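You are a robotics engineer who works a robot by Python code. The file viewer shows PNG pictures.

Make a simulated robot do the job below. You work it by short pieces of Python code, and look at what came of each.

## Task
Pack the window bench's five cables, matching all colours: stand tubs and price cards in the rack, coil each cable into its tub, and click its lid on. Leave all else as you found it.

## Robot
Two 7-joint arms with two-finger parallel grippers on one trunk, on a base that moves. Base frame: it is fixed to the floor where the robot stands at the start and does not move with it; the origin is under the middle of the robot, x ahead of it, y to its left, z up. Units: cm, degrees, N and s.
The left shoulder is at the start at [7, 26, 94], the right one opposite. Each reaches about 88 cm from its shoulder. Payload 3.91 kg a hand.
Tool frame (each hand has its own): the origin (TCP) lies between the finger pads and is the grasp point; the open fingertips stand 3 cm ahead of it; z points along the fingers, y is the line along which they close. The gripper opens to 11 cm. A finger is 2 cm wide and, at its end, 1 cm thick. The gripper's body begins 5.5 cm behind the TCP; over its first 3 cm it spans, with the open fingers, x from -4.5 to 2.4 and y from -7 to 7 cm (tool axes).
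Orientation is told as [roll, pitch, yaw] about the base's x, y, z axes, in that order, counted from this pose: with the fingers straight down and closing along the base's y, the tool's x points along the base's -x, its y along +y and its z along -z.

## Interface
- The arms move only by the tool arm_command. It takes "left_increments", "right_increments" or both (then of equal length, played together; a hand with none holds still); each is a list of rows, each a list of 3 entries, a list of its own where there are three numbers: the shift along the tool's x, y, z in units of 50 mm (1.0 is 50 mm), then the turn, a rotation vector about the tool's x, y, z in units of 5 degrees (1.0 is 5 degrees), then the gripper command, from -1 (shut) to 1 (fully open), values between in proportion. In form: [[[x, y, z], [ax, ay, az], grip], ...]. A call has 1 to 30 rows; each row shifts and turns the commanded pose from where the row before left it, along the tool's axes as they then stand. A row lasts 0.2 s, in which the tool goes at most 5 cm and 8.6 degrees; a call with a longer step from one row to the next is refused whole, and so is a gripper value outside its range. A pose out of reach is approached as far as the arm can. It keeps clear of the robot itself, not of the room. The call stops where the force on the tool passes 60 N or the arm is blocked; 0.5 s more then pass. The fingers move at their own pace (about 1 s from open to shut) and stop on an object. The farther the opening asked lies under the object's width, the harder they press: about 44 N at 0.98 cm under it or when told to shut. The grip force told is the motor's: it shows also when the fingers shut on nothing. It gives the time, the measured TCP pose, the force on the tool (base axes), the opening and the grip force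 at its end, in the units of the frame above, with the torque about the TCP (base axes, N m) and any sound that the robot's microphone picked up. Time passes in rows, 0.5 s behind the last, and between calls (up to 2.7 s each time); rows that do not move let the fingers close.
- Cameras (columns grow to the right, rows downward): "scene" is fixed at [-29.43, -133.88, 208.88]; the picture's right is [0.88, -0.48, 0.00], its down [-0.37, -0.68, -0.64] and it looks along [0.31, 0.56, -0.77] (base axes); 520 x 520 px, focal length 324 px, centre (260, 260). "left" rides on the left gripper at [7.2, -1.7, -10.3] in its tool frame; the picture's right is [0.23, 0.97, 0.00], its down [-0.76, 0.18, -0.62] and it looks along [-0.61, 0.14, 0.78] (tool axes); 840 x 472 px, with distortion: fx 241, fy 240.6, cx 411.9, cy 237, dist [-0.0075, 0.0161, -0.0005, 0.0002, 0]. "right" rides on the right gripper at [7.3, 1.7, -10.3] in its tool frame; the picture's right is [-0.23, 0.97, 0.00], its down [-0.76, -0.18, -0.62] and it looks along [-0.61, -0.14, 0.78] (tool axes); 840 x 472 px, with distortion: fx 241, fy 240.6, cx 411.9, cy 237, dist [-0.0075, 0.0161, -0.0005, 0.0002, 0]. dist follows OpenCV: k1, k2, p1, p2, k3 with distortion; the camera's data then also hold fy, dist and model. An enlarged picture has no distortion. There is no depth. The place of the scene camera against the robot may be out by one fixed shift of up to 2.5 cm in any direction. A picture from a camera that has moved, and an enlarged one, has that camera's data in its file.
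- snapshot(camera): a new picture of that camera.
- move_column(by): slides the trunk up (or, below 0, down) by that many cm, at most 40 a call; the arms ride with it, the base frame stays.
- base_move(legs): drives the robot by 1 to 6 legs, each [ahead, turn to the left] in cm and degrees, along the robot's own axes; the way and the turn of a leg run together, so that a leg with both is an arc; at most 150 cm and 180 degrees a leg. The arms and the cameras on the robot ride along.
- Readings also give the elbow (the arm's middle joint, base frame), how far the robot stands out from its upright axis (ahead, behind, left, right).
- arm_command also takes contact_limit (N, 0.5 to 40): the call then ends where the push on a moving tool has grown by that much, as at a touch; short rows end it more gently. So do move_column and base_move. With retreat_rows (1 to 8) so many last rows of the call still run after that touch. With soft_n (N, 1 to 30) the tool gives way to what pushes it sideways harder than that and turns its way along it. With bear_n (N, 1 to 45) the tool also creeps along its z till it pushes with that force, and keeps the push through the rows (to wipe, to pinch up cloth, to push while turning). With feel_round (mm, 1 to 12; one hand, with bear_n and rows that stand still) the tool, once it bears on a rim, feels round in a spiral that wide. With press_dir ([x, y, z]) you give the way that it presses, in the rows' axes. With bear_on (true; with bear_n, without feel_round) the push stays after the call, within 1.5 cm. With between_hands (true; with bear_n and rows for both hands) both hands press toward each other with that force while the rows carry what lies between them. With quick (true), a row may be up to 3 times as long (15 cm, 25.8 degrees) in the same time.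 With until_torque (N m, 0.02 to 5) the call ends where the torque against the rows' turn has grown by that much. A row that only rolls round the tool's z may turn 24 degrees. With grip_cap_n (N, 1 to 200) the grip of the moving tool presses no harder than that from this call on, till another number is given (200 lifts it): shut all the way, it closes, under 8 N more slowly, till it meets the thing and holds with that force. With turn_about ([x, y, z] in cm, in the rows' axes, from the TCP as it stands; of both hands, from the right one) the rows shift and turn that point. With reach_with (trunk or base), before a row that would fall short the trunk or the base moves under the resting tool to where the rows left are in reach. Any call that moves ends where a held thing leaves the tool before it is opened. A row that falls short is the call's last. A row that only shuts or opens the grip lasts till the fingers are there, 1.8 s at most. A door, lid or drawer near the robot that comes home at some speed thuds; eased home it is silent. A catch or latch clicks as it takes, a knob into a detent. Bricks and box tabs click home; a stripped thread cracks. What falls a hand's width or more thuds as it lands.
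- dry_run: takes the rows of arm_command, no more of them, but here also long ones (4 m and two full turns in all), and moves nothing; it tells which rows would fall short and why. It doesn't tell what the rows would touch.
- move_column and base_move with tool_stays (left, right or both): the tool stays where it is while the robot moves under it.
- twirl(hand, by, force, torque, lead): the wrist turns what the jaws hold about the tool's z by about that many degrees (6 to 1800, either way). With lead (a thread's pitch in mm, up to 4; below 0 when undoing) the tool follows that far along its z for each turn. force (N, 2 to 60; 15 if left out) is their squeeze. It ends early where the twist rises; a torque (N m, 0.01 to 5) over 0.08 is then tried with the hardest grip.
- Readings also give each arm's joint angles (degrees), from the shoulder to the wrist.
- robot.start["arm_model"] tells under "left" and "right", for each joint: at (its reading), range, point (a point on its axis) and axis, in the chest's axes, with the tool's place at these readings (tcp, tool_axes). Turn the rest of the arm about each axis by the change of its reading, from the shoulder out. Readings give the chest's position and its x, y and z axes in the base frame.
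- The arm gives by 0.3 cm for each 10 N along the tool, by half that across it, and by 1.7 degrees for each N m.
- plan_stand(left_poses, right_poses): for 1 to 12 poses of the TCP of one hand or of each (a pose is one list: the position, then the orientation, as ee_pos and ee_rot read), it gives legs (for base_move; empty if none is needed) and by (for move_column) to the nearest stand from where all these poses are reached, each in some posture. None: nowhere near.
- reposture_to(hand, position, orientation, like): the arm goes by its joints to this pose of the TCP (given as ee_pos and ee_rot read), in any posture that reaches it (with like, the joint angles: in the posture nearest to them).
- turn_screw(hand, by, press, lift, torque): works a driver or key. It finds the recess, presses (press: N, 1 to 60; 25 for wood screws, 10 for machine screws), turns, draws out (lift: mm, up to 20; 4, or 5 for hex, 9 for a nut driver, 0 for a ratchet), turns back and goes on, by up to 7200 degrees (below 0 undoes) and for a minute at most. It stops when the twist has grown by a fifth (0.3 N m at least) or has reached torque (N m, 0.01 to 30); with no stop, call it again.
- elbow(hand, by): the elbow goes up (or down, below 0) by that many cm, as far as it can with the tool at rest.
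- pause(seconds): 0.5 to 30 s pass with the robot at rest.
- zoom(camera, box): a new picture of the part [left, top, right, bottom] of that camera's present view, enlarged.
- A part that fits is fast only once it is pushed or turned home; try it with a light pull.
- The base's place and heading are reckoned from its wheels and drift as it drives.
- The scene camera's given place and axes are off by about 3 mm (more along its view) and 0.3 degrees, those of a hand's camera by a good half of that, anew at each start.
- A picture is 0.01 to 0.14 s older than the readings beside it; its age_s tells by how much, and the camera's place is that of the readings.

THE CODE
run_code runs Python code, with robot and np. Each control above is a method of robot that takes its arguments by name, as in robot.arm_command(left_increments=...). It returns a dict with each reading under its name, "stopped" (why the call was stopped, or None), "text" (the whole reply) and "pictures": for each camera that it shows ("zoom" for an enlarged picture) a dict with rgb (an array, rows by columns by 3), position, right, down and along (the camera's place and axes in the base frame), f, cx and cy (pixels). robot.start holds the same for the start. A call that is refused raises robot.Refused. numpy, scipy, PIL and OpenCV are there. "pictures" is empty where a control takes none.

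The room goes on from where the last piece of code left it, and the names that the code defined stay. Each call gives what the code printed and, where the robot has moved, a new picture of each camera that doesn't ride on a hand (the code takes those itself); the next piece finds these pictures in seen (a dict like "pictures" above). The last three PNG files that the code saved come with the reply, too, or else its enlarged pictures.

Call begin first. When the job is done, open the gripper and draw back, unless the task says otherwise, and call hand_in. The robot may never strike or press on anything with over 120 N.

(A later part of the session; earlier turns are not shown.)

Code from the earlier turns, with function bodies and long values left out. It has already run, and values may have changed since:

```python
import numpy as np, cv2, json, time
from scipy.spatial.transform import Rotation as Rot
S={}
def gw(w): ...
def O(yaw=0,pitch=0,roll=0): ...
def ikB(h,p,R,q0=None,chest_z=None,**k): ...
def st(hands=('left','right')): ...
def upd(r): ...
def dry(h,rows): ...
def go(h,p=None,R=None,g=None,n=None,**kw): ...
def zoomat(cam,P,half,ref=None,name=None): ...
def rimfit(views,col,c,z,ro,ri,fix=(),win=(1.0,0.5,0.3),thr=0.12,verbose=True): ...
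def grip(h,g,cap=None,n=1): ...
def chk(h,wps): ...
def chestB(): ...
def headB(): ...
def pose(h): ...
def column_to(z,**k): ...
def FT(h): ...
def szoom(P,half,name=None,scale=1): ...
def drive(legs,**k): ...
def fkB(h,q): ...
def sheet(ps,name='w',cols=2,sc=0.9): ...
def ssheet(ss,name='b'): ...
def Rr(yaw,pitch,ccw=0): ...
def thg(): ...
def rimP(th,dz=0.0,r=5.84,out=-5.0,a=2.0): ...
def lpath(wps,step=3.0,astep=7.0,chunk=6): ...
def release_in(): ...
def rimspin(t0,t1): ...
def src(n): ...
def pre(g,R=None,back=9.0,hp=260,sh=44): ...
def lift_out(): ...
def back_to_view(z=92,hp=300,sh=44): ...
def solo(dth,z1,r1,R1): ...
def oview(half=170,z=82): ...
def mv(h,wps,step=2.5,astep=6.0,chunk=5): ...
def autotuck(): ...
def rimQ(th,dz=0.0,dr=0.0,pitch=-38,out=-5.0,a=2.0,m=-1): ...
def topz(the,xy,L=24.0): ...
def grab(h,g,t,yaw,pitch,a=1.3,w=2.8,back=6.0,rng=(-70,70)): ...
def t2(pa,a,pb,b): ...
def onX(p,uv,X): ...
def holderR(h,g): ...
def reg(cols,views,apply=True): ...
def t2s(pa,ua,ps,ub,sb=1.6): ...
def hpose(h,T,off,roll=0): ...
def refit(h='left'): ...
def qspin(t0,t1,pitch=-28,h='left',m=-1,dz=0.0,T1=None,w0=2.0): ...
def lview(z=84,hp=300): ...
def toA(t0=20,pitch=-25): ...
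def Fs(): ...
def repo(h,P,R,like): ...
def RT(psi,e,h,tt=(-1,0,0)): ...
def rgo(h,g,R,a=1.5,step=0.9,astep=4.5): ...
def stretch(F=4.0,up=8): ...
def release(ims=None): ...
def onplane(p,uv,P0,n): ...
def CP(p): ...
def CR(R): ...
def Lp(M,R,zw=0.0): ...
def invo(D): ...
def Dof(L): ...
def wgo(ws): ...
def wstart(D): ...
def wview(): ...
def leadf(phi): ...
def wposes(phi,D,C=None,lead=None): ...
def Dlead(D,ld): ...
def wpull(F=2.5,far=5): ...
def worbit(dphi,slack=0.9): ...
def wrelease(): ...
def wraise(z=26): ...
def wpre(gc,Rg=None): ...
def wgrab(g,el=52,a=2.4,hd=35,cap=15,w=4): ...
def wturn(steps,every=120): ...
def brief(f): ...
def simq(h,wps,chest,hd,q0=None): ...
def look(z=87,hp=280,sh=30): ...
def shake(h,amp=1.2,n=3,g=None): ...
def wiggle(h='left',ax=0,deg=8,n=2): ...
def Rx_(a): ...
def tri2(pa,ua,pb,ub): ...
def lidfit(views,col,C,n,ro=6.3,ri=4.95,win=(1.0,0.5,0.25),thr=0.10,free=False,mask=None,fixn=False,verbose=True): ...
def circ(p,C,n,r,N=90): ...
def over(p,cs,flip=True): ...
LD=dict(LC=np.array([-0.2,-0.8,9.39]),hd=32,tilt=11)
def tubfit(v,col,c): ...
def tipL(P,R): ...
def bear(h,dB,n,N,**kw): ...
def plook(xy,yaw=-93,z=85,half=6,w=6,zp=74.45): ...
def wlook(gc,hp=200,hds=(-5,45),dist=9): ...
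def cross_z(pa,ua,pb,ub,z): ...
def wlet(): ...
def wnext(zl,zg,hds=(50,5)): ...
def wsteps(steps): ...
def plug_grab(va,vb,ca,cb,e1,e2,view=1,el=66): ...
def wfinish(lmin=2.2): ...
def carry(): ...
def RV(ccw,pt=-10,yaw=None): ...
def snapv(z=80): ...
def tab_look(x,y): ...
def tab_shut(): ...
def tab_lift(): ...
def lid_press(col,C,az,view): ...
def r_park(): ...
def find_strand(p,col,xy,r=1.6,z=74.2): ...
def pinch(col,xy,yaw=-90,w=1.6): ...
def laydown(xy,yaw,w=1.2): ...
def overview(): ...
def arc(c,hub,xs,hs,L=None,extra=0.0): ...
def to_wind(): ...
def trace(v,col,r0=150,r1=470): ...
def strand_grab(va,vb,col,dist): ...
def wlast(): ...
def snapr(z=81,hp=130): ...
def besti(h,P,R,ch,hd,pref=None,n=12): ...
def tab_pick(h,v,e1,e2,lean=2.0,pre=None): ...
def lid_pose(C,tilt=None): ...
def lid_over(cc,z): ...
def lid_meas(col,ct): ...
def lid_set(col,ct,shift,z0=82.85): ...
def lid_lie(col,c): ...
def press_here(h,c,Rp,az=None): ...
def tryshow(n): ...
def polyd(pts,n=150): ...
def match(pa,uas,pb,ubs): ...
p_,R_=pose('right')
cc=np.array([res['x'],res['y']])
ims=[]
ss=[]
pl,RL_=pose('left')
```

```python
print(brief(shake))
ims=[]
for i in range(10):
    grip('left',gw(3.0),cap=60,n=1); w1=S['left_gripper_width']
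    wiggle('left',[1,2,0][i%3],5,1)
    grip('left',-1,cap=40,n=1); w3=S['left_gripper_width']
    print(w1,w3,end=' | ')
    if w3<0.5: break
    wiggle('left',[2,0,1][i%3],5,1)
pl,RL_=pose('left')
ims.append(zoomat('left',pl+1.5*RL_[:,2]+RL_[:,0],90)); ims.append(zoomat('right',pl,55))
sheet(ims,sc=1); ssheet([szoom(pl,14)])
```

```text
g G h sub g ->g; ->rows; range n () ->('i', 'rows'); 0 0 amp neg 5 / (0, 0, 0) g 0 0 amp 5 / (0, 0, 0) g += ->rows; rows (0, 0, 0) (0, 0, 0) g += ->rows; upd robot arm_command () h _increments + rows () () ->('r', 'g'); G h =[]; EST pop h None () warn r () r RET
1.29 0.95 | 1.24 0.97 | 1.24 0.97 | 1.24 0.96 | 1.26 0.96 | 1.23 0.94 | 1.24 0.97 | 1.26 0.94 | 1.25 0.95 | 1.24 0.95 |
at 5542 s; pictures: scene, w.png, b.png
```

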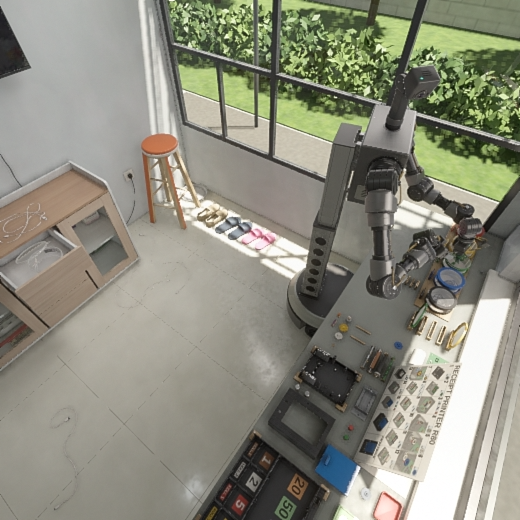

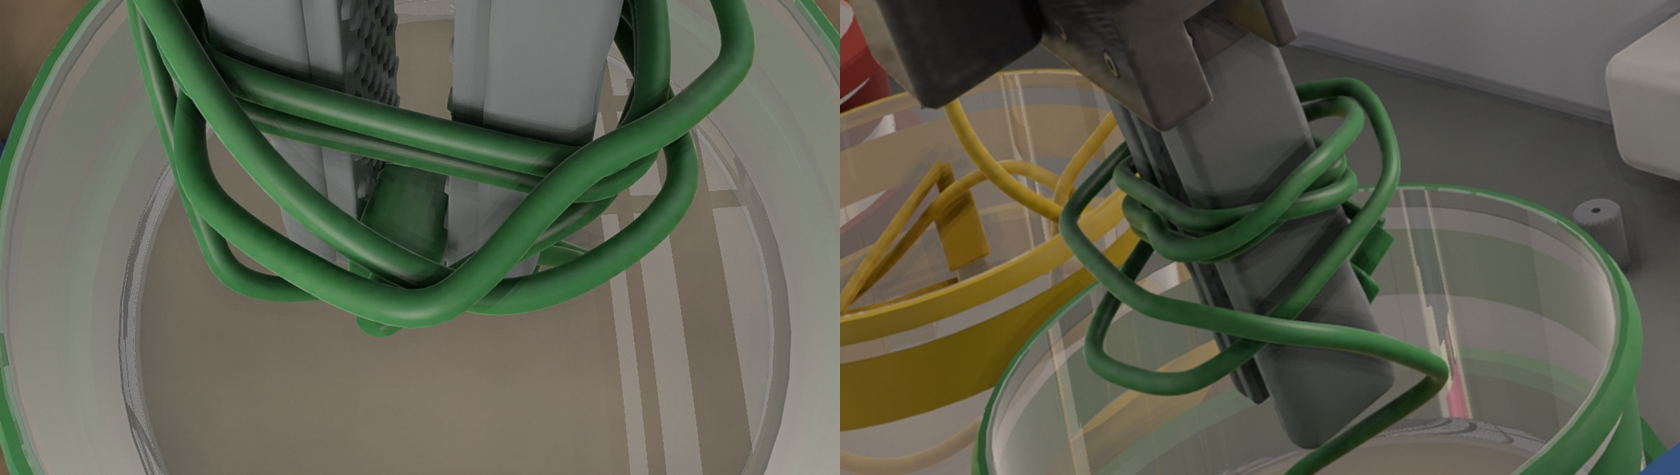

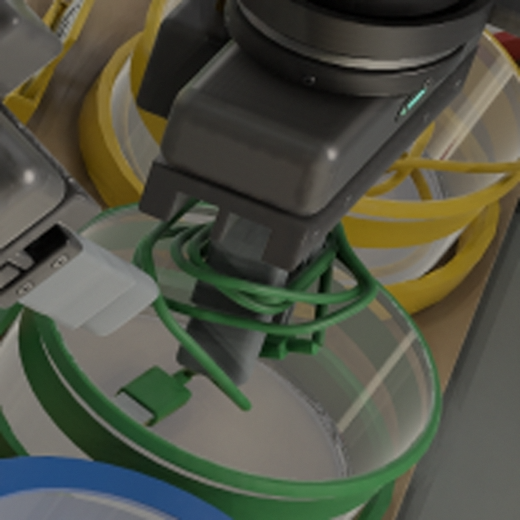

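```python
ims=[]
for i in range(16):
    grip('left',gw(3.0),cap=60,n=1); w1=S['left_gripper_width']
    if w1>2.2: print('free',w1); break
    shake('left',1.2,1)
    grip('left',-1,cap=45,n=1); w3=S['left_gripper_width']
    print(w1,w3,end=' | ')
    if w3<0.5: break
    shake('left',1.5,2); wiggle('left',[2,0,1][i%3],5,1)
pl,RL_=pose('left')
ims.append(zoomat('left',pl+1.5*RL_[:,2]+RL_[:,0],110)); ims.append(zoomat('right',pl,65))
sheet(ims,sc=1); ssheet([szoom(pl,14)]); st()
```

```text
1.35 0.94 | 1.31 0.95 | 1.38 0.0 | left B [131.07  63.06  82.44] rpy [  0.   12.  167.9] F [-0.8  0.2  0.2] T [-0.01  0.   -0.03] w 0.0 gf 34.2 q [  31   -6  -25   62  -41  -77 -141] elb [100.  73. 104.]
right B [121.05  44.98  97.95] rpy [ -0.1 -51.9  55. ] F [ 0.1 -0.6  0. ] T [ 0.01 -0.    0.  ] w 8.01 gf 0.0 q [ 19  42 -51 131 -28 -53  62] elb [108.   2. 107.]
t 5568.3 chest [ 76.77  46.09 134.08] stopped None {}
at 5568 s; pictures: scene, w.png, b.png
```

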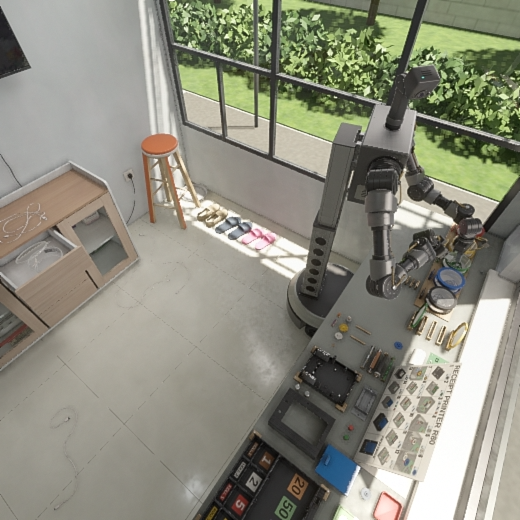

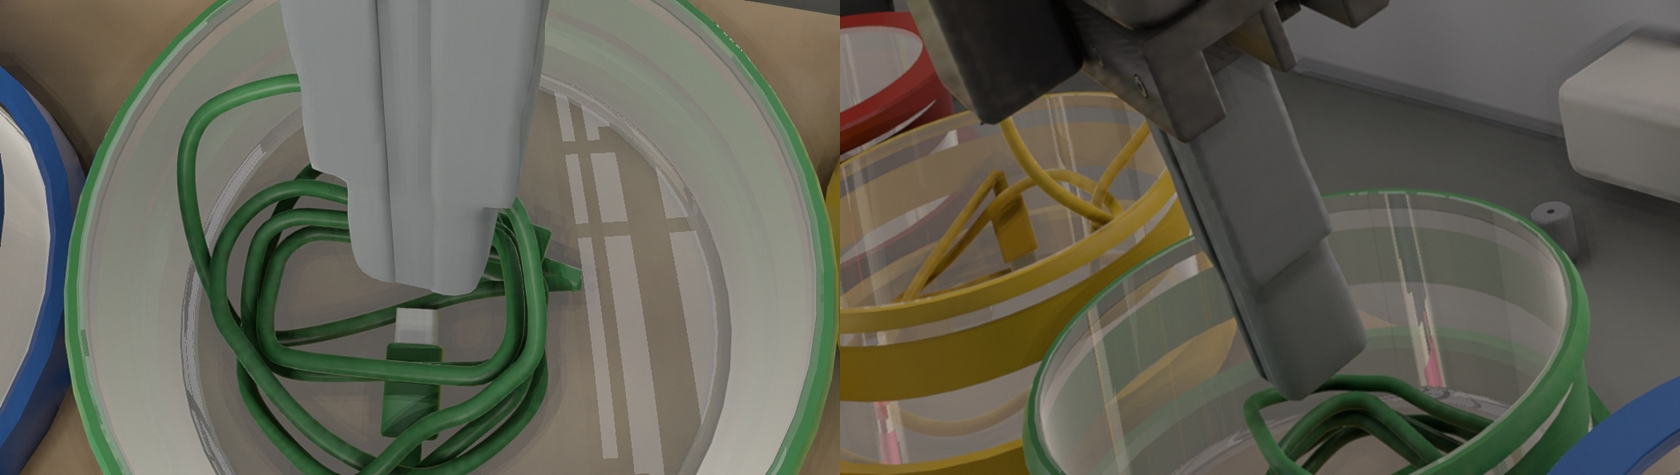

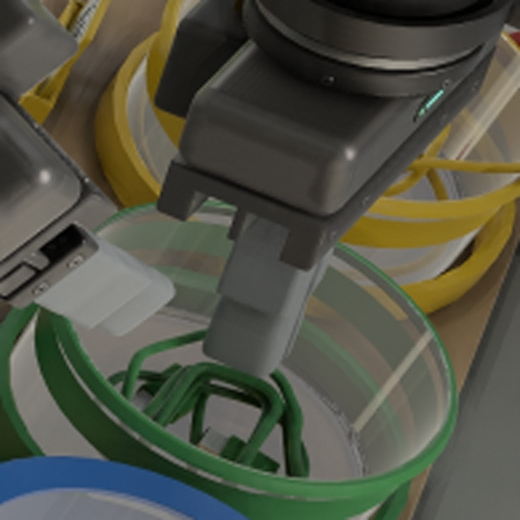

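```python
mv('left',[([130.5,63,87],RV(-180,-17),gw(0)),([128.5,63,92],RV(-180,-28),gw(8))],1.2,3,12)
a=zoomat('right',np.r_[cc,79],100); b=zoomat('left',np.r_[cc,78],120)
res=rimfit([a,b],'green',cc,80.0,6.02,5.74,fix=('z','ro','ri'))
sheet([a,b],sc=1); ssheet([szoom(np.r_[cc,79],14)]); st()
```

```text
green {'x': 131.81, 'y': 63.02, 'z': 80.0, 'ro': 6.02, 'ri': 5.74} n [89 69] med 0.054
left B [128.43  63.01  92.01] rpy [  0.   28.  167.8] F [ 0.5  0.1 -0.6] T [ 0.   -0.01 -0.01] w 7.99 gf 0.0 q [  20   -7  -16   94  -52  -85 -137] elb [ 94.  71. 100.]
right B [121.05  44.98  97.95] rpy [ -0.1 -51.9  55. ] F [-0.  -0.4 -0.6] T [-0.01 -0.   -0.03] w 8.01 gf 0.0 q [ 19  42 -51 131 -28 -53  62] elb [108.   2. 107.]
t 5570.8 chest [ 76.77  46.09 134.08] stopped None {}
at 5571 s; pictures: scene, w.png, b.png
```

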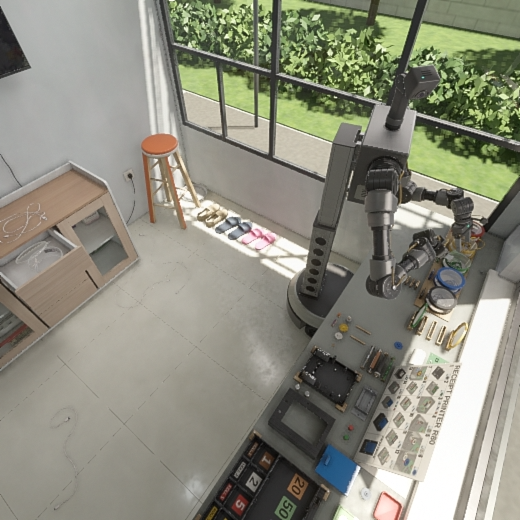

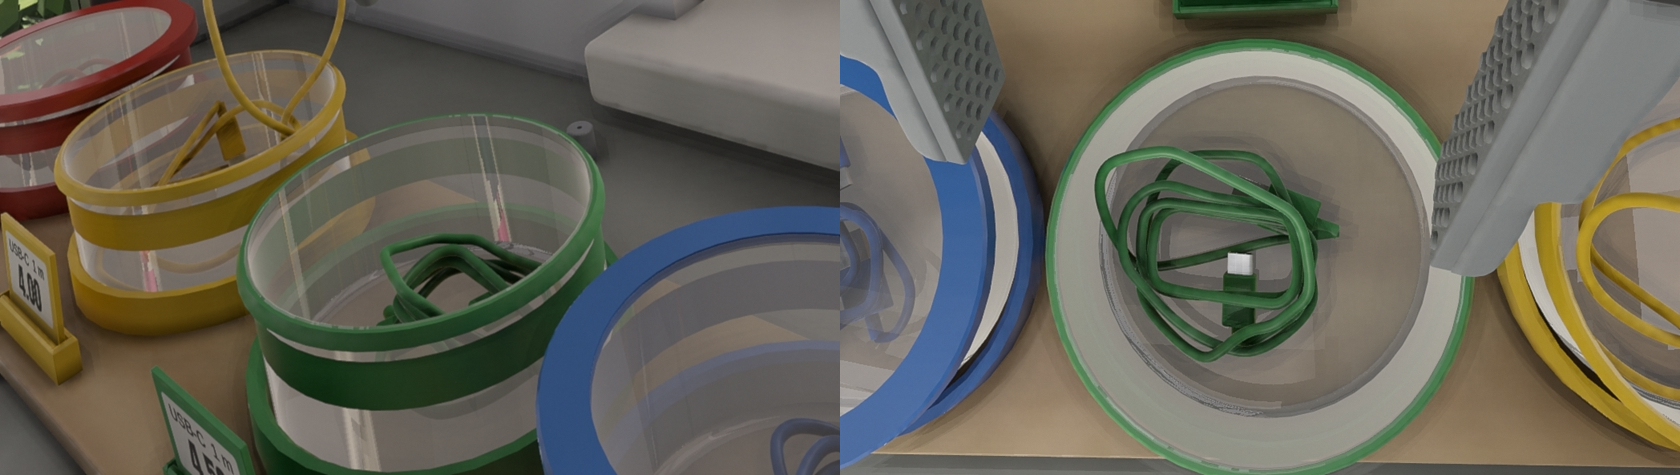

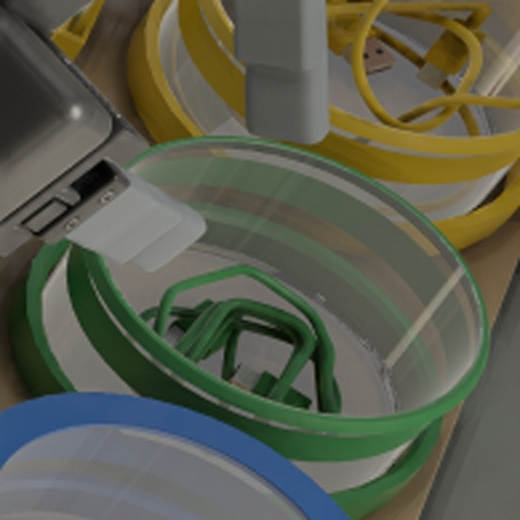

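```python
print(tri2(a,(385,250),b,(263,170)), tri2(a,(445,238),b,(335,153)))
cc=np.array([131.8,63.02]); cg=cc.copy()
LD.update(h='right',cam='left',hd=32,LC=np.array([-0.3,-0.85,9.4]),tilt=11)
for chx,hd_ in (([76.7,46.1,142],0),([76.7,46.1,136],5),([76.7,46.1,136],0)):
    print(chx,hd_)
    simq('right',[([126.9,18.7,100],O(90,0)),([126.9,18.7,89.5],O(90,0)),([126.9,18.7,106],O(90,0)),([124,30,104],Rr(10,-25,90)),([122,45,98],Rr(25,-60,90)),lid_pose(np.r_[cc,92]),lid_pose(np.r_[cc,82])],chx,hd_)
```

```text
(array([128.9 ,  59.5 ,  81.61]), np.float64(1.6586004112012542)) (array([129.77,  60.46,  80.58]), np.float64(1.5397038707738928))
[76.7, 46.1, 142] 0
[127.  19. 100.] [ 73.  37. -93.  94. -77. -15.  56.] m 7.0 e 0.0 0.0 elb [114.  -0. 132.]
[127.  19.  90.] [  70.   31. -111.   80.  -56.  -12.   49.] m 28.0 e 0.0 0.0 elb [115.   3. 129.]
[127.  19. 106.] [  97.   34. -123.  103.  -60.   -1.   67.] m 24.0 e 0.0 0.0 elb [117.   1. 144.]
[124  30 104] [  98.   16. -137.  121.  -45.  -39.   85.] m 10.0 e 0.0 0.0 elb [121.  12. 145.]
[122  45  98] [  60.    8. -143.  104.   74.  -67.  -37.] m 4.0 e 0.0 0.0 elb [115.  16. 121.]
[124.  58.  93.] [  44.   -6. -137.   64.   65.  -45.  -26.] m 1.0 e 0.0 0.0 elb [108.  26. 114.]
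[124.  58.  83.] [ 17.  -7. -81.  42.  39.   6. -53.] m 0.0 e 1.1 2.7 elb [ 95.  28. 107.]
[76.7, 46.1, 136] 5
[127.  19. 100.] [  84.   45. -101.  107.  -76.   -8.   66.] m 8.0 e 0.0 0.0 elb [117.  -1. 133.]
[127.  19.  90.] [  82.   39. -121.   96.  -54.  -10.   61.] m 26.0 e 0.0 0.0 elb [118.   2. 130.]
[127.  19. 106.] [ 113.   38. -136.  113.  -55.    5.   74.] m 11.0 e 0.0 0.0 elb [117.   2. 146.]
[124  30 104] [ 112.   15. -147.  131.  -39.  -37.   96.] m 0.0 e 0.0 0.0 elb [122.  16. 148.]
[122  45  98] [  85.    1. -143.  121.  -24.  -89.   71.] m 4.0 e 0.0 0.0 elb [123.  25. 130.]
[124.  58.  93.] [  51.   -2. -139.   81.   80.  -54.  -41.] m 4.0 e 0.0 0.0 elb [113.  27. 111.]
[124.  58.  83.] [  38.   -4. -134.   55.   65.  -41.  -23.] m 3.0 e 0.0 0.0 elb [107.  27. 105.]
[76.7, 46.1, 136] 0
[127.  19. 100.] [  85.   38. -103.  101.  -76.   -6.   63.] m 8.0 e 0.0 0.0 elb [115.  -1. 133.]
[127.  19.  90.] [  83.   31. -122.   91.  -54.   -7.   60.] m 25.0 e 0.0 0.0 elb [117.   3. 130.]
[127.  19. 106.] [ 111.   31. -135.  108.  -53.    7.   73.] m 12.0 e 0.0 0.0 elb [116.   3. 146.]
[124  30 104] [ 112.   10. -144.  127.  -39.  -33.   92.] m 3.0 e 0.0 0.0 elb [120.  15. 148.]
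[122  45  98] [  87.   -6. -145.  118.  -26.  -85.   76.] m 1.0 e 0.0 0.0 elb [121.  26. 132.]
[124.  58.  93.] [  51.   -5. -138.   79.   72.  -52.  -36.] m 2.0 e 0.0 0.0 elb [112.  25. 111.]
[124.  58.  83.] [  36.   -7. -130.   51.   60.  -34.  -24.] m 0.0 e 0.0 0.0 elb [104.  27. 105.]
at 5571 s; pictures: none, as the robot has not moved
```

```python
match(a,[(410,305),(392,275),(385,250),(410,243),(445,238),(480,240),(510,250),(540,258)],b,[(295,275),(272,215),(262,175),(285,157),(330,152),(380,175),(450,212),(468,250),(468,290),(420,325),(370,357),(320,320)])
```

```text
(410, 305) [([129.1, 60.5, 79.2], [327.0, 152.0]), ([131.7, 64.4, 76.1], [462.0, 237.0])]
(392, 275) [([130.2, 62.9, 78.6], [408.0, 190.0]), ([131.0, 64.1, 77.7], [452.0, 216.0])]
(385, 250) [([130.5, 63.5, 79.0], [431.0, 202.0]), ([130.9, 64.1, 78.6], [451.0, 214.0])]
(410, 243) [([129.2, 60.1, 81.1], [304.0, 155.0]), ([132.2, 64.6, 77.9], [468.0, 259.0])]
(445, 238) [([129.7, 59.1, 81.3], [266.0, 172.0]), ([133.4, 64.2, 77.6], [455.0, 299.0])]
(480, 240) [([131.0, 59.2, 80.5], [274.0, 221.0]), ([134.2, 63.2, 77.4], [423.0, 323.0])]
(510, 250) [([132.3, 59.5, 79.3], [292.0, 267.0]), ([134.7, 62.3, 77.0], [396.0, 340.0])]
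(540, 258) [([135.3, 61.5, 76.7], [371.0, 356.0]), ([134.0, 60.1, 77.9], [320.0, 320.0])]
at 5571 s; pictures: none, as the robot has not moved
```

```python
mv('right',[([123,38,103],O(55,-45),gw(8))],2.5,7,8)
mv('left',[([124,66,102],RV(-178,-55,-10),gw(8))]+[([124,66,102],RV(k,-55,-10),gw(8)) for k in (-120,-60,0)],2.5,8,8)
column_to(142)
drive([[0,-7.5]])
ch=chestB()[0]; hd=headB()
print(besti('left',[126.3,71.2,101],O(-45,-30),ch,hd))
simq('right',[([125,24,108],O(75,-15)),([126.9,18.7,100],O(90,0))],ch,hd)
st()
```

```text
base B [76.7  45.99] heading 7.6 stopped None stands out [55.6, 28.4, 32.3, 63.6]
[(np.float64(94.1), np.float64(7.0), [36.0, 33.0, -38.0, 100.0, -77.0, -34.0, 70.0], [99.0, 94.0, 117.0])]
[125  24 108] [ 67.  53. -75. 118. -78. -12.  83.] m 6.0 e 0.0 0.0 elb [114.  -4. 133.]
[127.  19. 100.] [  75.   47. -100.  103.  -72.  -14.   62.] m 12.0 e 0.0 0.0 elb [117.  -1. 134.]
left B [126.21  59.66 109.77] rpy [  0.5 -55.1 -18. ] F [ 0.6  1.1 -0.1] T [ 0.   -0.04 -0.02] w 7.99 gf 0.0 q [  1  -8 -14 123 -15 -72   1] elb [ 86.  66. 105.]
right B [121.48  31.94 110.79] rpy [ -0.4 -45.3  47.9] F [0.5 0.1 0.3] T [ 0.01 -0.03 -0.01] w 8.01 gf 0.0 q [ 40  56 -57 139 -53 -44  98] elb [108.  -7. 125.]
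t 5582.9 chest [ 76.64  45.86 141.9 ] stopped None {}
at 5583 s; pictures: scene
```

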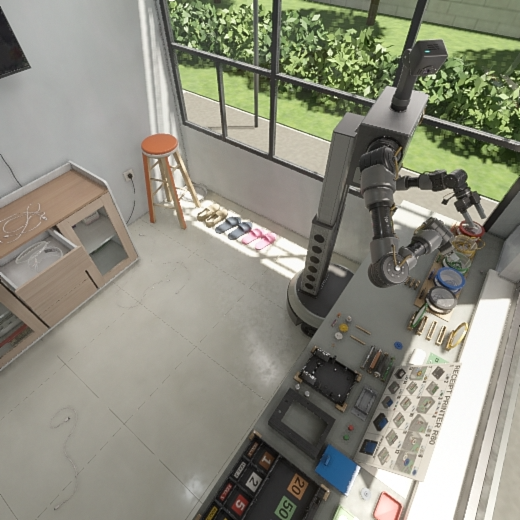

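```python
for chz in (142,136):
  simq('left',[([125,68,104],O(-20,-45)),([124,70,100],O(-22,-35))],[76.64,45.86,chz],hd)
  simq('left',[([125,68,104],O(-20,-45)),([123,67,99],O(-10,-35))],[76.64,45.86,chz],hd)
mv('right',[([125,24,108],O(75,-15),gw(3))],2.5,7,8)
vt=tab_look(126.5,18.9); st()
```

```text
[125  68 104] [ 15.  20. -17. 117. -65. -61.  69.] m 19.0 e 0.0 0.0 elb [ 90.  86. 108.]
[124  70 100] [ 22.  28. -29. 111. -71. -56.  82.] m 13.0 e 0.0 0.0 elb [ 93.  91. 112.]
[125  68 104] [ 15.  20. -17. 117. -65. -61.  69.] m 19.0 e 0.0 0.0 elb [ 90.  86. 108.]
[123  67  99] [ 10.  10. -13. 113. -68. -76.  70.] m 16.0 e 0.0 0.0 elb [ 89.  80. 106.]
[125  68 104] [ 11.  -7. -16. 125.  56. -96. -66.] m 0.0 e 0.0 0.0 elb [ 91.  68. 100.]
[124  70 100] [   9.   -7.   -9.  121.   40. -100.  -58.] m 0.0 e 0.0 0.0 elb [90. 69. 99.]
[125  68 104] [ 11.  -7. -16. 125.  56. -96. -66.] m 0.0 e 0.0 0.0 elb [ 91.  68. 100.]
[123  67  99] [  8.   6. -29. 122.  35. -93. -20.] m 13.0 e 0.0 0.0 elb [88. 76. 99.]
left B [126.13  59.8  109.77] rpy [  0.4 -55.2 -17.9] F [-0.3 -0.6  0.8] T [-0.    0.01 -0.01] w 7.99 gf 0.0 q [  2  -8 -13 124 -16 -73   2] elb [ 86.  66. 105.]
right B [126.48  18.9   92.52] rpy [-0.  0. 90.] F [-0.4  0.5  0.2] T [ 0.02 -0.01 -0.01] w 3.01 gf 0.1 q [  68   45 -102   94  -63  -18   55] elb [117.  -0. 130.]
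t 5587.0 chest [ 76.75  46.06 141.65] stopped None {}
at 5587 s; pictures: scene, w.png
```

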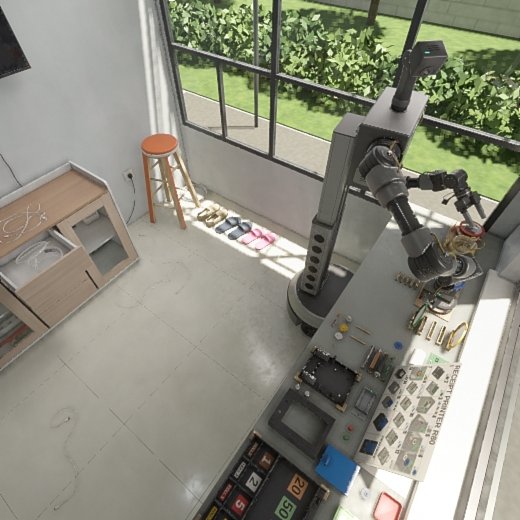

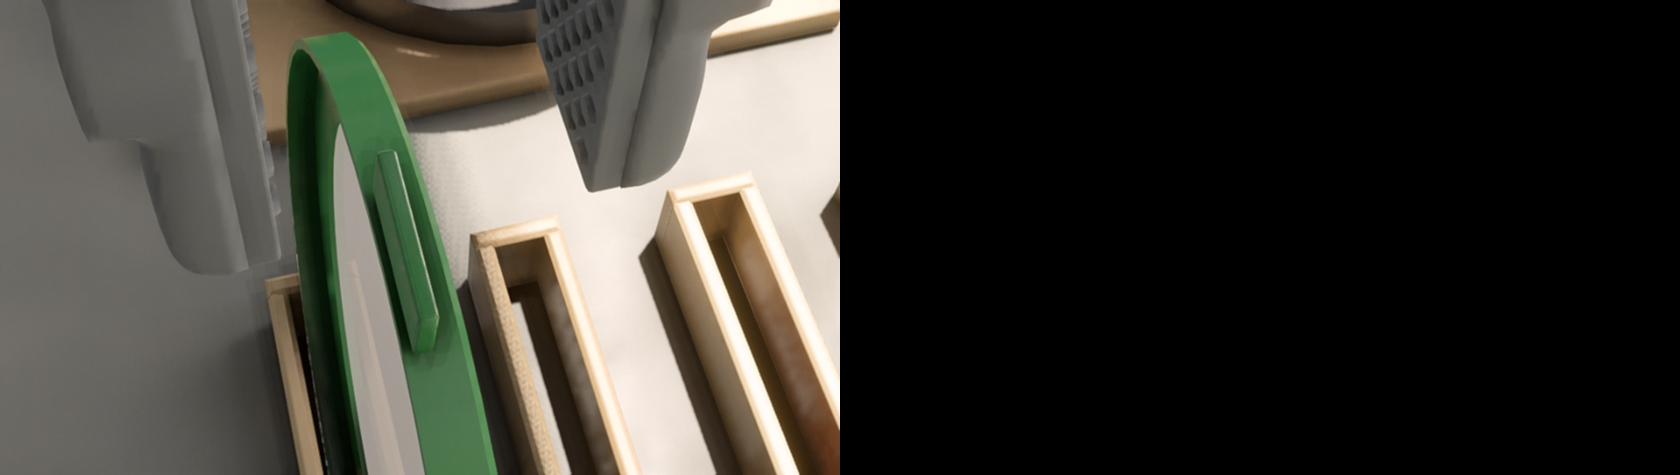

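```python
tab_pick('right',vt,(387,153),(428,319))
p_,R_=pose('right')
sheet([zoomat('right',p_+4*R_[:,2],120)],cols=1,sc=1); ssheet([szoom(p_-[0,0,8],28)]); st()
```

```text
tab [126.42  19.95  87.58] [126.42  17.83  87.58] 2.12
depth 1.17 False
w 0.67 [126.66  18.97  89.49]
w 0.7 [126.62  18.92  89.59]
w 0.7 [126.71  18.99  89.74]
Traceback (most recent call last):
  File "code608", line 2, in <module>
    tab_pick('right',vt,(387,153),(428,319))
    ~~~~~~~~^^^^^^^^^^^^^^^^^^^^^^^^^^^^^^^^
  File "code537", line 15, in tab_pick
    else: raise Exception('grip')
          ^^^^^^^^^^^^^^^^^^^^^^^
Exception: grip
at 5600 s; pictures: scene
```

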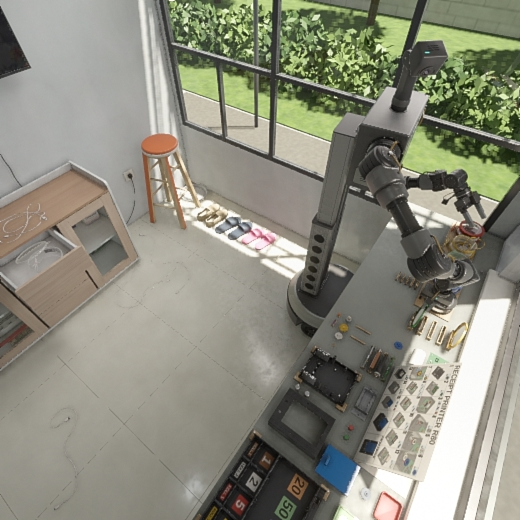

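```python
p_,R_=pose('right'); st()
sheet([zoomat('right',p_+3*R_[:,2],60),zoomat('right',p_+6*R_[:,2],140)],sc=1); ssheet([szoom(p_-[0,0,4],14)])
```

```text
left B [126.26  59.69 109.72] rpy [  0.4 -55.2 -17.9] F [ 0.5  0.5 -1.1] T [-0.01 -0.07  0.  ] w 7.99 gf 0.0 q [  2  -8 -13 124 -16 -73   2] elb [ 86.  66. 104.]
right B [126.68  18.99  89.83] rpy [ 1.8 -0.3 90. ] F [ 0.3 -0.6 -1. ] T [-0.01  0.   -0.01] w 0.95 gf 0.1 q [  65   43 -102   88  -61  -16   51] elb [117.   1. 128.]
t 5599.6 chest [ 76.68  46.07 141.69] stopped None {}
at 5600 s; pictures: w.png, b.png
```

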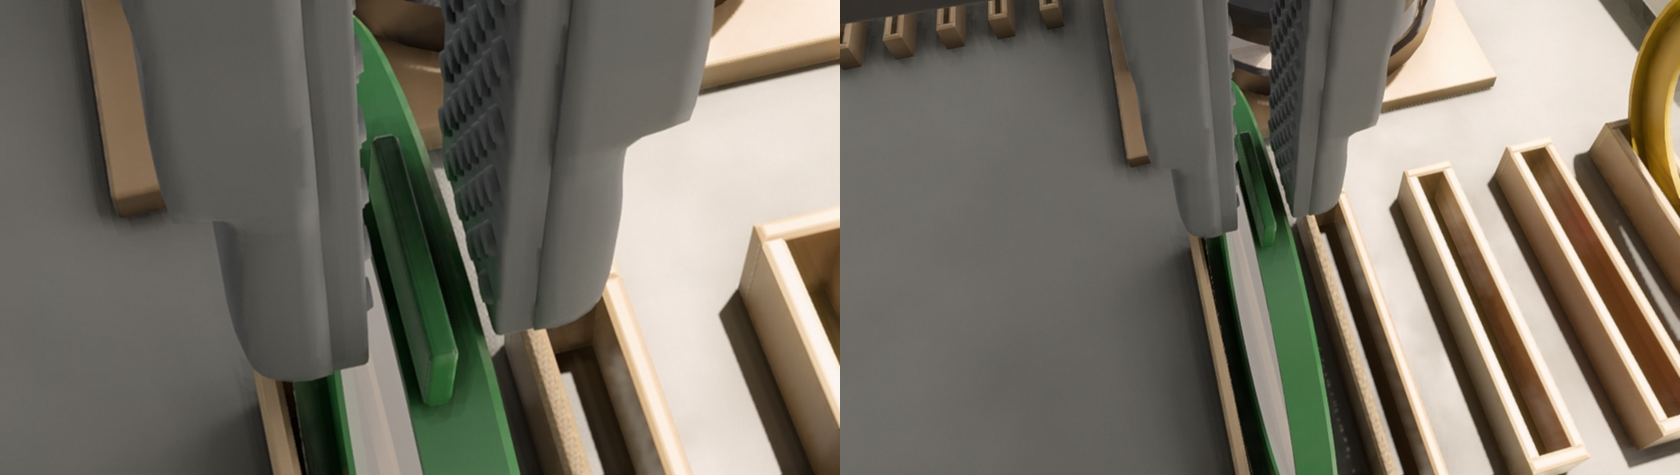

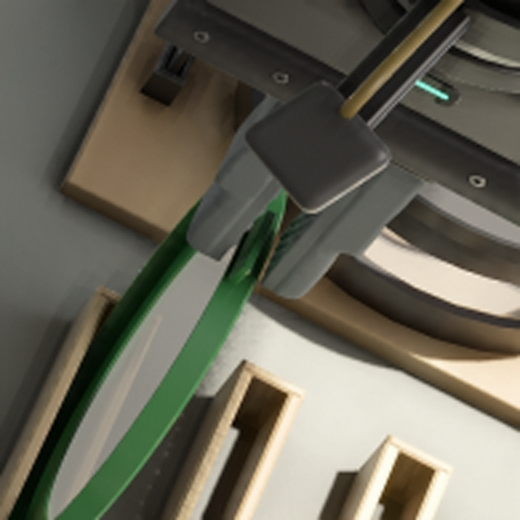

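```python
for i in range(3):
    p_,R_=pose('right')
    if i: go('right',p_+[0,0,0.1],R_,quiet=True)
    else: go('right',p_+[0,0,0.04],R_,quiet=True)
    grip('right',-1,cap=200,n=3); w=S['right_gripper_width']; print(w,pose('right')[0],FT('right')[0])
    if 0.05<w<0.25: break
    grip('right',gw(1.0),n=2)
p_,R_=pose('right')
sheet([zoomat('right',p_+3*R_[:,2],60)],cols=1,sc=1)
```

```text
0.68 [126.64  18.99  89.84] [0.81 0.25 0.9 ]
0.39 [126.6   19.    89.94] [0.63 0.12 0.3 ]
0.1 [126.59  18.97  90.06] [-1.48 -0.02  0.5 ]
at 5606 s; pictures: scene, w.png
```

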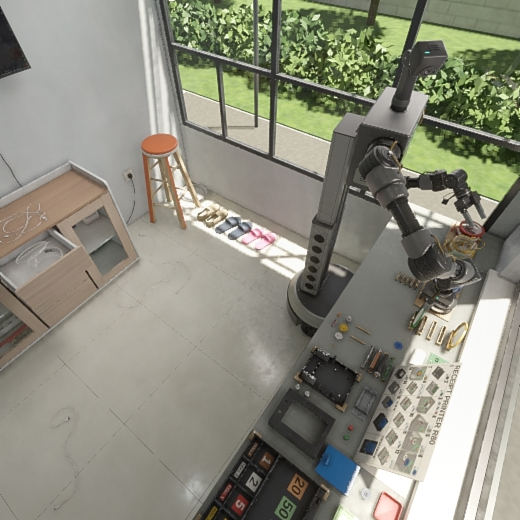

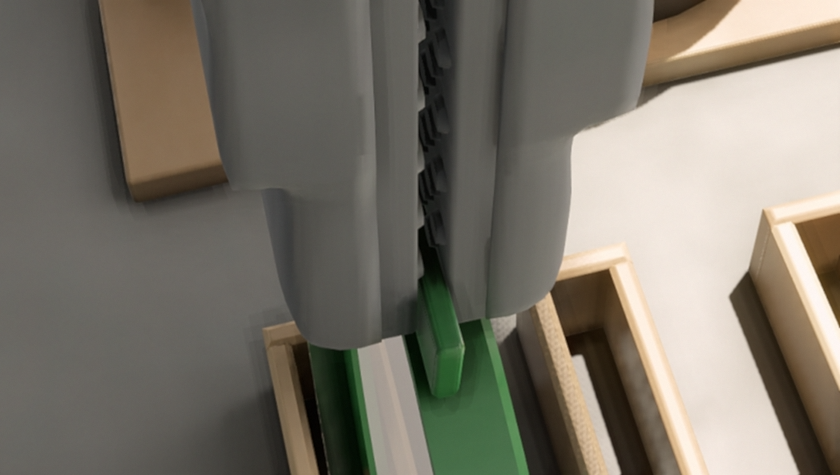

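```python
p_,R_=pose('right')
go('right',p_+[0,0,3],R_,step=0.4,quiet=True)
mv('right',[(p_+[0,0,10],R_),([p_[0],p_[1],106],R_)],1.5,6,8)
print(S['right_gripper_width'])
mv('left',[([125,68,104],O(-20,-45),gw(10)),([124,69,101],O(-15,-36),gw(10))],2,5,6)
p_,R_=pose('right'); ch=chestB()[0]; hd=headB()
for chz in (142,137):
  simq('right',[([124,30,105],Rr(10,-25,90)),([122,45,99],Rr(25,-60,90)),lid_pose(np.r_[cc,92]),lid_pose(np.r_[cc,82])],[ch[0],ch[1],chz],hd)
zl=zoomat('left',np.r_[cc,80],130)
res=rimfit([zl],'green',cc,80.0,6.02,5.74,fix=('z','ro','ri'))
sheet([zoomat('right',p_+9*R_[:,2],150),zl],sc=1); st()
```

```text
0.09
[124  30 105] [  95.   28. -130.  128.  -57.  -44.   91.] m 16.0 e 0.0 0.0 elb [124.  11. 143.]
[122  45  99] [  79.   -2. -147.  114.  -37.  -91.   88.] m 0.0 e 0.0 0.0 elb [123.  29. 132.]
[124.  58.  93.] [  46.   -3. -143.   67.   76.  -53.  -28.] m 4.0 e 0.0 0.0 elb [112.  28. 114.]
[124.  58.  83.] [ 19.  -7. -93.  34.  53.  -1. -38.] m 0.0 e 0.0 0.0 elb [ 98.  30. 107.]
[124  30 105] [ 103.   27. -130.  134.  -60.  -38.   98.] m 10.0 e 0.0 0.0 elb [123.  11. 143.]
[122  45  99] [  80.    7. -136.  123.  -35.  -92.   73.] m 11.0 e 0.0 0.0 elb [124.  23. 128.]
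[124.  58.  93.] [  60.   -7. -123.   93.  -84. -108.  108.] m 0.0 e 4.1 7.1 elb [117.  33. 117.]
[124.  58.  83.] [  53.   -7. -126.   85.  -84. -108.  112.] m 0.0 e 9.4 13.3 elb [115.  32. 113.]
green {'x': 131.55, 'y': 63.36, 'z': 80.0, 'ro': 6.02, 'ri': 5.74} n [60] med 0.022
left B [123.98  68.96 100.95] rpy [  0.1 -36.  -15.1] F [-0.2 -0.1 -0.3] T [ 0.02 -0.01 -0.02] w 9.99 gf 0.1 q [ 18  17 -17 113 -84 -67  88] elb [ 93.  84. 108.]
right B [126.59  18.98 106.01] rpy [ 2.  -0.3 90. ] F [-0.8 -0.7 -0.1] T [0.   0.01 0.  ] w 0.09 gf 44.1 q [  89   48 -109  109  -72   -5   68] elb [119.  -2. 140.]
t 5615.7 chest [ 76.74  46.05 141.87] stopped None {}
at 5616 s; pictures: scene, w.png
```

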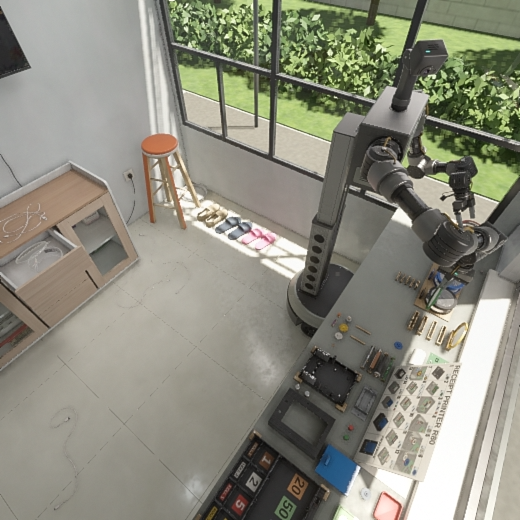

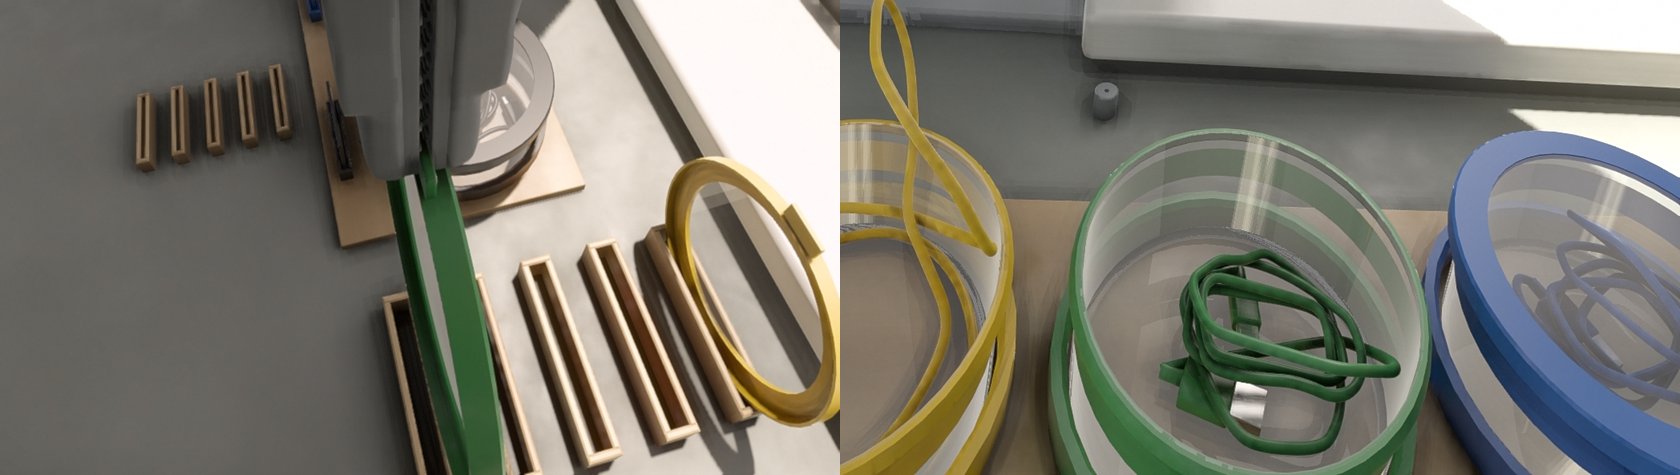

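```python
def densew(p0,R0_,wps,n=3):
    out=[]
    for P_,R_ in wps:
        rv=Rot.from_matrix(R0_.T@R_).as_rotvec()
        for s_ in np.linspace(0,1,n+1)[1:]: out.append((np.array(p0)+s_*(np.array(P_)-p0),R0_@Rot.from_rotvec(rv*s_).as_matrix()))
        p0=np.array(P_,float); R0_=R_
    return out
p_,R_=pose('right')
wps=[([124,30,102],Rr(10,-25,90)),([122,42,94],Rr(20,-55,90)),([122,51,91],Rr(28,-75,90)),lid_pose(np.r_[cc,86])]
simq('right',densew(p_,R_,wps),ch,hd)
```

```text
[126.  23. 105.] [  97.   41. -127.  118.  -56.  -16.   76.] m 20.0 e 0.0 0.0 elb [120.   3. 144.]
[125.  26. 103.] [ 102.   28. -144.  123.  -40.  -30.   83.] m 3.0 e 0.0 0.0 elb [123.   9. 146.]
[124.  30. 102.] [  99.   19. -147.  125.  -38.  -45.   89.] m 0.0 e 0.0 0.0 elb [125.  15. 145.]
[123.  34.  99.] [  91.   12. -147.  123.  -39.  -61.   93.] m 0.0 e 0.0 0.0 elb [125.  20. 140.]
[123.  38.  97.] [  80.   10. -143.  118.  -35.  -76.   83.] m 4.0 e 0.0 0.0 elb [124.  21. 133.]
[122.  42.  94.] [  73.   -2. -147.  108.  -53.  -86.  105.] m 0.0 e 0.0 0.0 elb [122.  29. 129.]
[122.  45.  93.] [  67.   -7. -147.   99.  -67.  -92.  118.] m 0.0 e 0.1 0.3 elb [119.  32. 125.]
[122.  48.  92.] [  59.   -7. -139.   89.  -84. -102.  125.] m 0.0 e 1.0 2.1 elb [117.  32. 120.]
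[122.  51.  91.] [  55.   -7. -135.   85.  -84. -108.  121.] m 0.0 e 2.9 5.0 elb [115.  32. 119.]
[123.  53.  90.] [  54.   -7. -132.   85.  -84. -108.  117.] m 0.0 e 5.1 8.1 elb [115.  32. 118.]
[123.  56.  88.] [  53.   -7. -129.   84.  -84. -108.  114.] m 0.0 e 7.5 11.0 elb [115.  32. 118.]
[124.  58.  87.] [  53.   -7. -127.   84.  -84. -108.  112.] m 0.0 e 9.9 13.7 elb [115.  32. 118.]
at 5616 s; pictures: none, as the robot has not moved
```

```python
print(brief(repo)); print(brief(fkB)); print(brief(ikB))
q0=np.array(S['right_joint angles'],float)
Pt=np.array([121,48,101.]); Rt=Rr(28,-75,90)
out=ikB('right',Pt,Rt,q0=np.array([50,3,-140,90,70,-60,-35.])); print(out[:3])
q1=out[0]
for s_ in np.linspace(0,1,9):
    P_,R_=fkB('right',q0+s_*(q1-q0))[:2]
    print(np.round(P_,0),'lid far',np.round(P_+15.7*R_[:,2],0),'z',R_[:,2].round(2))
```

```text
RB T np array P float () tB - @ ->p; RB T R @ ->Rb_; EST pop h None () upd robot reposture_to ->x; float x () ->x; R2rpy Rb_ () ->x; float x () ->x; like ->x; float x () ->x; ('hand', 'position', 'orientation', 'like') () () ->r; warn r () st h () r RET ->x; ->x; ->x;
fk_all () ->('t', 'Rt'); ->('pts', 'axs'); chestB () ->('c', 'Rc'); t @ + @ T @ c + RET
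chestB () ->('c', 'Rc'); c copy () ->c; chest_z 2 =[]; q0 S h _joint angles + sub ->q0; ik T np array p float () c - @ Rc T R @ q0 k () ->('q', 'ep'); ->('er', 'pts'); Rc T @ c + RET
(array([  4.34,  17.66, -67.23, 110.35,  46.78, -26.69, -86.56]), np.float64(0.0005007822119315255), np.float64(0.002358892882641488))
[127.  19. 106.] lid far [126.  19.  90.] z [-0.04  0.   -1.  ]
[125.  29. 102.] lid far [124.  34.  87.] z [-0.03  0.28 -0.96]
[122.  39. 100.] lid far [122.  48.  87.] z [-0.03  0.54 -0.84]
[120.  48. 101.] lid far [120.  59.  91.] z [ 0.01  0.75 -0.66]
[119.  53. 103.] lid far [120.  67.  96.] z [ 0.11  0.88 -0.46]
[119.  57. 105.] lid far [123.  71. 101.] z [ 0.28  0.92 -0.28]
[120.  56. 106.] lid far [128.  70. 103.] z [ 0.49  0.85 -0.16]
[121.  53. 105.] lid far [132.  64. 102.] z [ 0.7   0.69 -0.16]
[121.  48. 101.] lid far [134.  55.  97.] z [ 0.85  0.45 -0.26]
at 5616 s; pictures: none, as the robot has not moved
```

```python
Pt=np.array([121,33,103.]); Rt=Rr(12,-70,90)
out=ikB('right',Pt,Rt,q0=np.array([15,30,-70,120,50,-30,-80.])); print(out[:3])
q1=out[0]
for s_ in np.linspace(0,1,7):
    P_,R_=fkB('right',q0+s_*(q1-q0))[:2]
    print(np.round(P_,0),'lid far',np.round(P_+15.7*R_[:,2],0),'z',R_[:,2].round(2))
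for chz in (142,136):
  simq('right',densew(Pt,Rt,[lid_pose(np.r_[cc,90]),lid_pose(np.r_[cc,82])],2),[ch[0],ch[1],chz],hd,q0=q1)
```

```text
(array([-10.88,  23.1 , -47.48, 125.56,  49.19, -32.55, -93.95]), np.float64(0.0010657546701265087), np.float64(0.0030131723677969432))
[127.  19. 106.] lid far [126.  19.  90.] z [-0.04  0.   -1.  ]
[123.  34. 102.] lid far [122.  40.  87.] z [-0.04  0.41 -0.91]
[119.  46. 103.] lid far [119.  58.  93.] z [ 0.01  0.75 -0.66]
[118.  53. 108.] lid far [121.  67. 102.] z [ 0.18  0.92 -0.35]
[120.  52. 111.] lid far [128.  66. 109.] z [ 0.49  0.86 -0.13]
[123.  45. 109.] lid far [135.  54. 107.] z [ 0.79  0.6  -0.14]
[121.  33. 103.] lid far [135.  36.  98.] z [ 0.92  0.2  -0.34]
[122.  45.  97.] [ -8.   9. -45. 104.  31. -17. -90.] m 16.0 e 0.0 0.0 elb [ 84.  17. 104.]
[124.  58.  91.] [  0.  -4. -45.  74.  21.   2. -88.] m 3.0 e 0.0 0.0 elb [ 89.  26. 104.]
[124.  58.  87.] [  1.  -7. -42.  63.  18.  11. -87.] m 0.0 e 0.0 0.0 elb [ 89.  28. 105.]
[124.  58.  83.] [ 10.  -7. -60.  44.  35.  15. -66.] m 0.0 e 0.0 0.0 elb [ 94.  29. 106.]
[122.  45.  97.] [ -9.   8. -44. 115.  33. -27. -97.] m 15.0 e 0.0 0.0 elb [84. 18. 98.]
[124.  58.  91.] [ -2.  -3. -45.  88.  21.  -9. -93.] m 4.0 e 0.0 0.0 elb [88. 25. 98.]
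[124.  58.  87.] [ -2.  -4. -43.  80.  19.  -1. -91.] m 3.0 e 0.0 0.0 elb [88. 26. 98.]
[124.  58.  83.] [ -1.  -6. -40.  69.  17.   7. -90.] m 1.0 e 0.0 0.0 elb [88. 28. 99.]
at 5616 s; pictures: none, as the robot has not moved
```

```python
print(brief(chk)); print(brief(dry))
p_,R_=pose('right')
for wps in ([([124,30,104],Rr(10,-25,90)),([122,45,98],Rr(25,-60,90)),lid_pose(np.r_[cc,92]),lid_pose(np.r_[cc,82])],
            [([124,30,104],Rr(-10,-25,90)),([122,40,98],Rr(0,-60,90)),([122,50,94],Rr(10,-78,90)),lid_pose(np.r_[cc,92]),lid_pose(np.r_[cc,82])]):
    print(chk('right',[(np.array(w[0],float),w[1],-1) for w in wps]))
```

```text
pose h () ->('p0', 'Rc'); mkrows wps ->('p', 'R'); np array p float () R G h sub ->R; ->p; 1000.0 170 () ->rows; dry () ->('ok', 't'); None 220 sli RET ->R; ->p;
robot dry_run () h _increments + rows () text sub ->t; every row is in reach t t RET
Traceback (most recent call last):
  File "code615", line 6, in <module>
    print(chk('right',[(np.array(w[0],float),w[1],-1) for w in wps]))
          ~~~^^^^^^^^^^^^^^^^^^^^^^^^^^^^^^^^^^^^^^^^^^^^^^^^^^^^^^^
  File "code39", line 3, in chk
    p0,Rc=pose(h); rows=mkrows(p0,Rc,[(np.array(p,float),R,G[h]) for p,R in wps],1e3,170)
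                                                                     ^^^
ValueError: too many values to unpack (expected 2)
at 5616 s; pictures: none, as the robot has not moved
```

```python
for wps in ([([124,30,104],Rr(10,-25,90)),([122,45,98],Rr(25,-60,90)),lid_pose(np.r_[cc,92]),lid_pose(np.r_[cc,82])],
            [([124,30,104],Rr(-10,-25,90)),([122,40,98],Rr(0,-60,90)),([122,50,94],Rr(10,-78,90)),lid_pose(np.r_[cc,92]),lid_pose(np.r_[cc,82])]):
    print(chk('right',wps))
    simq('right',densew(p_,R_,wps,2),ch,hd)
```

```text
(False, 'right hand would fall short: row 3, 4 (row 3: joint 3, 5 at its end (1 is at the shoulder); short by 7.6 cm and 11.0 degrees; another posture of the arm reaches the last pose; with reach_with the robot looks for a place ')
[125.  24. 105.] [  97.   39. -128.  121.  -55.  -23.   79.] m 19.0 e 0.0 0.0 elb [121.   4. 144.]
[124.  30. 104.] [ 100.   21. -144.  128.  -43.  -44.   92.] m 3.0 e 0.0 0.0 elb [124.  15. 146.]
[123.  38. 101.] [  89.    5. -146.  124.  -50.  -70.  106.] m 1.0 e 0.0 0.0 elb [125.  25. 139.]
[122.  45.  98.] [  78.   -3. -147.  113.  -42.  -91.   93.] m 0.0 e 0.0 0.0 elb [123.  30. 131.]
[123.  51.  95.] [  62.   -7. -134.   93.  -84. -102.  119.] m 0.0 e 1.4 3.2 elb [118.  32. 122.]
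[124.  58.  93.] [  57.   -7. -125.   89.  -84. -108.  110.] m 0.0 e 6.5 10.3 elb [116.  32. 120.]
[124.  58.  88.] [  54.   -7. -126.   85.  -84. -108.  111.] m 0.0 e 9.3 13.2 elb [115.  32. 118.]
[124.  58.  83.] [  50.   -7. -128.   81.  -84. -108.  114.] m 0.0 e 12.4 15.6 elb [113.  32. 117.]
(False, 'right hand would fall short: row 2, 3, 4, 5 (row 2: joint 3, 5 at its end (1 is at the shoulder); short by 6.4 cm and 20.0 degrees; another posture of the arm reaches the last pose; with reach_with the robot looks for a ')
[125.  24. 105.] [  98.   36. -129.  121.  -58.  -23.   93.] m 18.0 e 0.0 0.0 elb [122.   6. 144.]
[124.  30. 104.] [ 102.    9. -146.  126.  -52.  -39.  127.] m 1.0 e 0.0 0.0 elb [125.  22. 147.]
[123.  35. 101.] [  87.   -7. -146.  121.  -84.  -55.  160.] m 0.0 e 0.3 1.5 elb [123.  32. 137.]
[122.  40.  98.] [  77.   -7. -144.  108.  -84.  -69.  148.] m 0.0 e 2.9 12.8 elb [122.  32. 131.]
[122.  45.  96.] [  60.    5. -130.  102.  -30. -107.   71.] m 1.0 e 0.0 0.0 elb [119.  24. 121.]
[122.  50.  94.] [  60.   -7. -140.   88.  -29. -107.   77.] m 0.0 e 0.0 0.0 elb [117.  32. 121.]
[123.  54.  93.] [  55.   -7. -126.   84.  -79. -108.  110.] m 0.0 e 2.7 4.5 elb [115.  32. 119.]
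[124.  58.  93.] [  57.   -7. -125.   89.  -84. -108.  110.] m 0.0 e 6.5 10.3 elb [116.  32. 120.]
[124.  58.  88.] [  54.   -7. -126.   85.  -84. -108.  111.] m 0.0 e 9.3 13.2 elb [115.  32. 118.]
[124.  58.  83.] [  50.   -7. -128.   81.  -84. -108.  114.] m 0.0 e 12.4 15.6 elb [113.  32. 117.]
at 5616 s; pictures: scene
```

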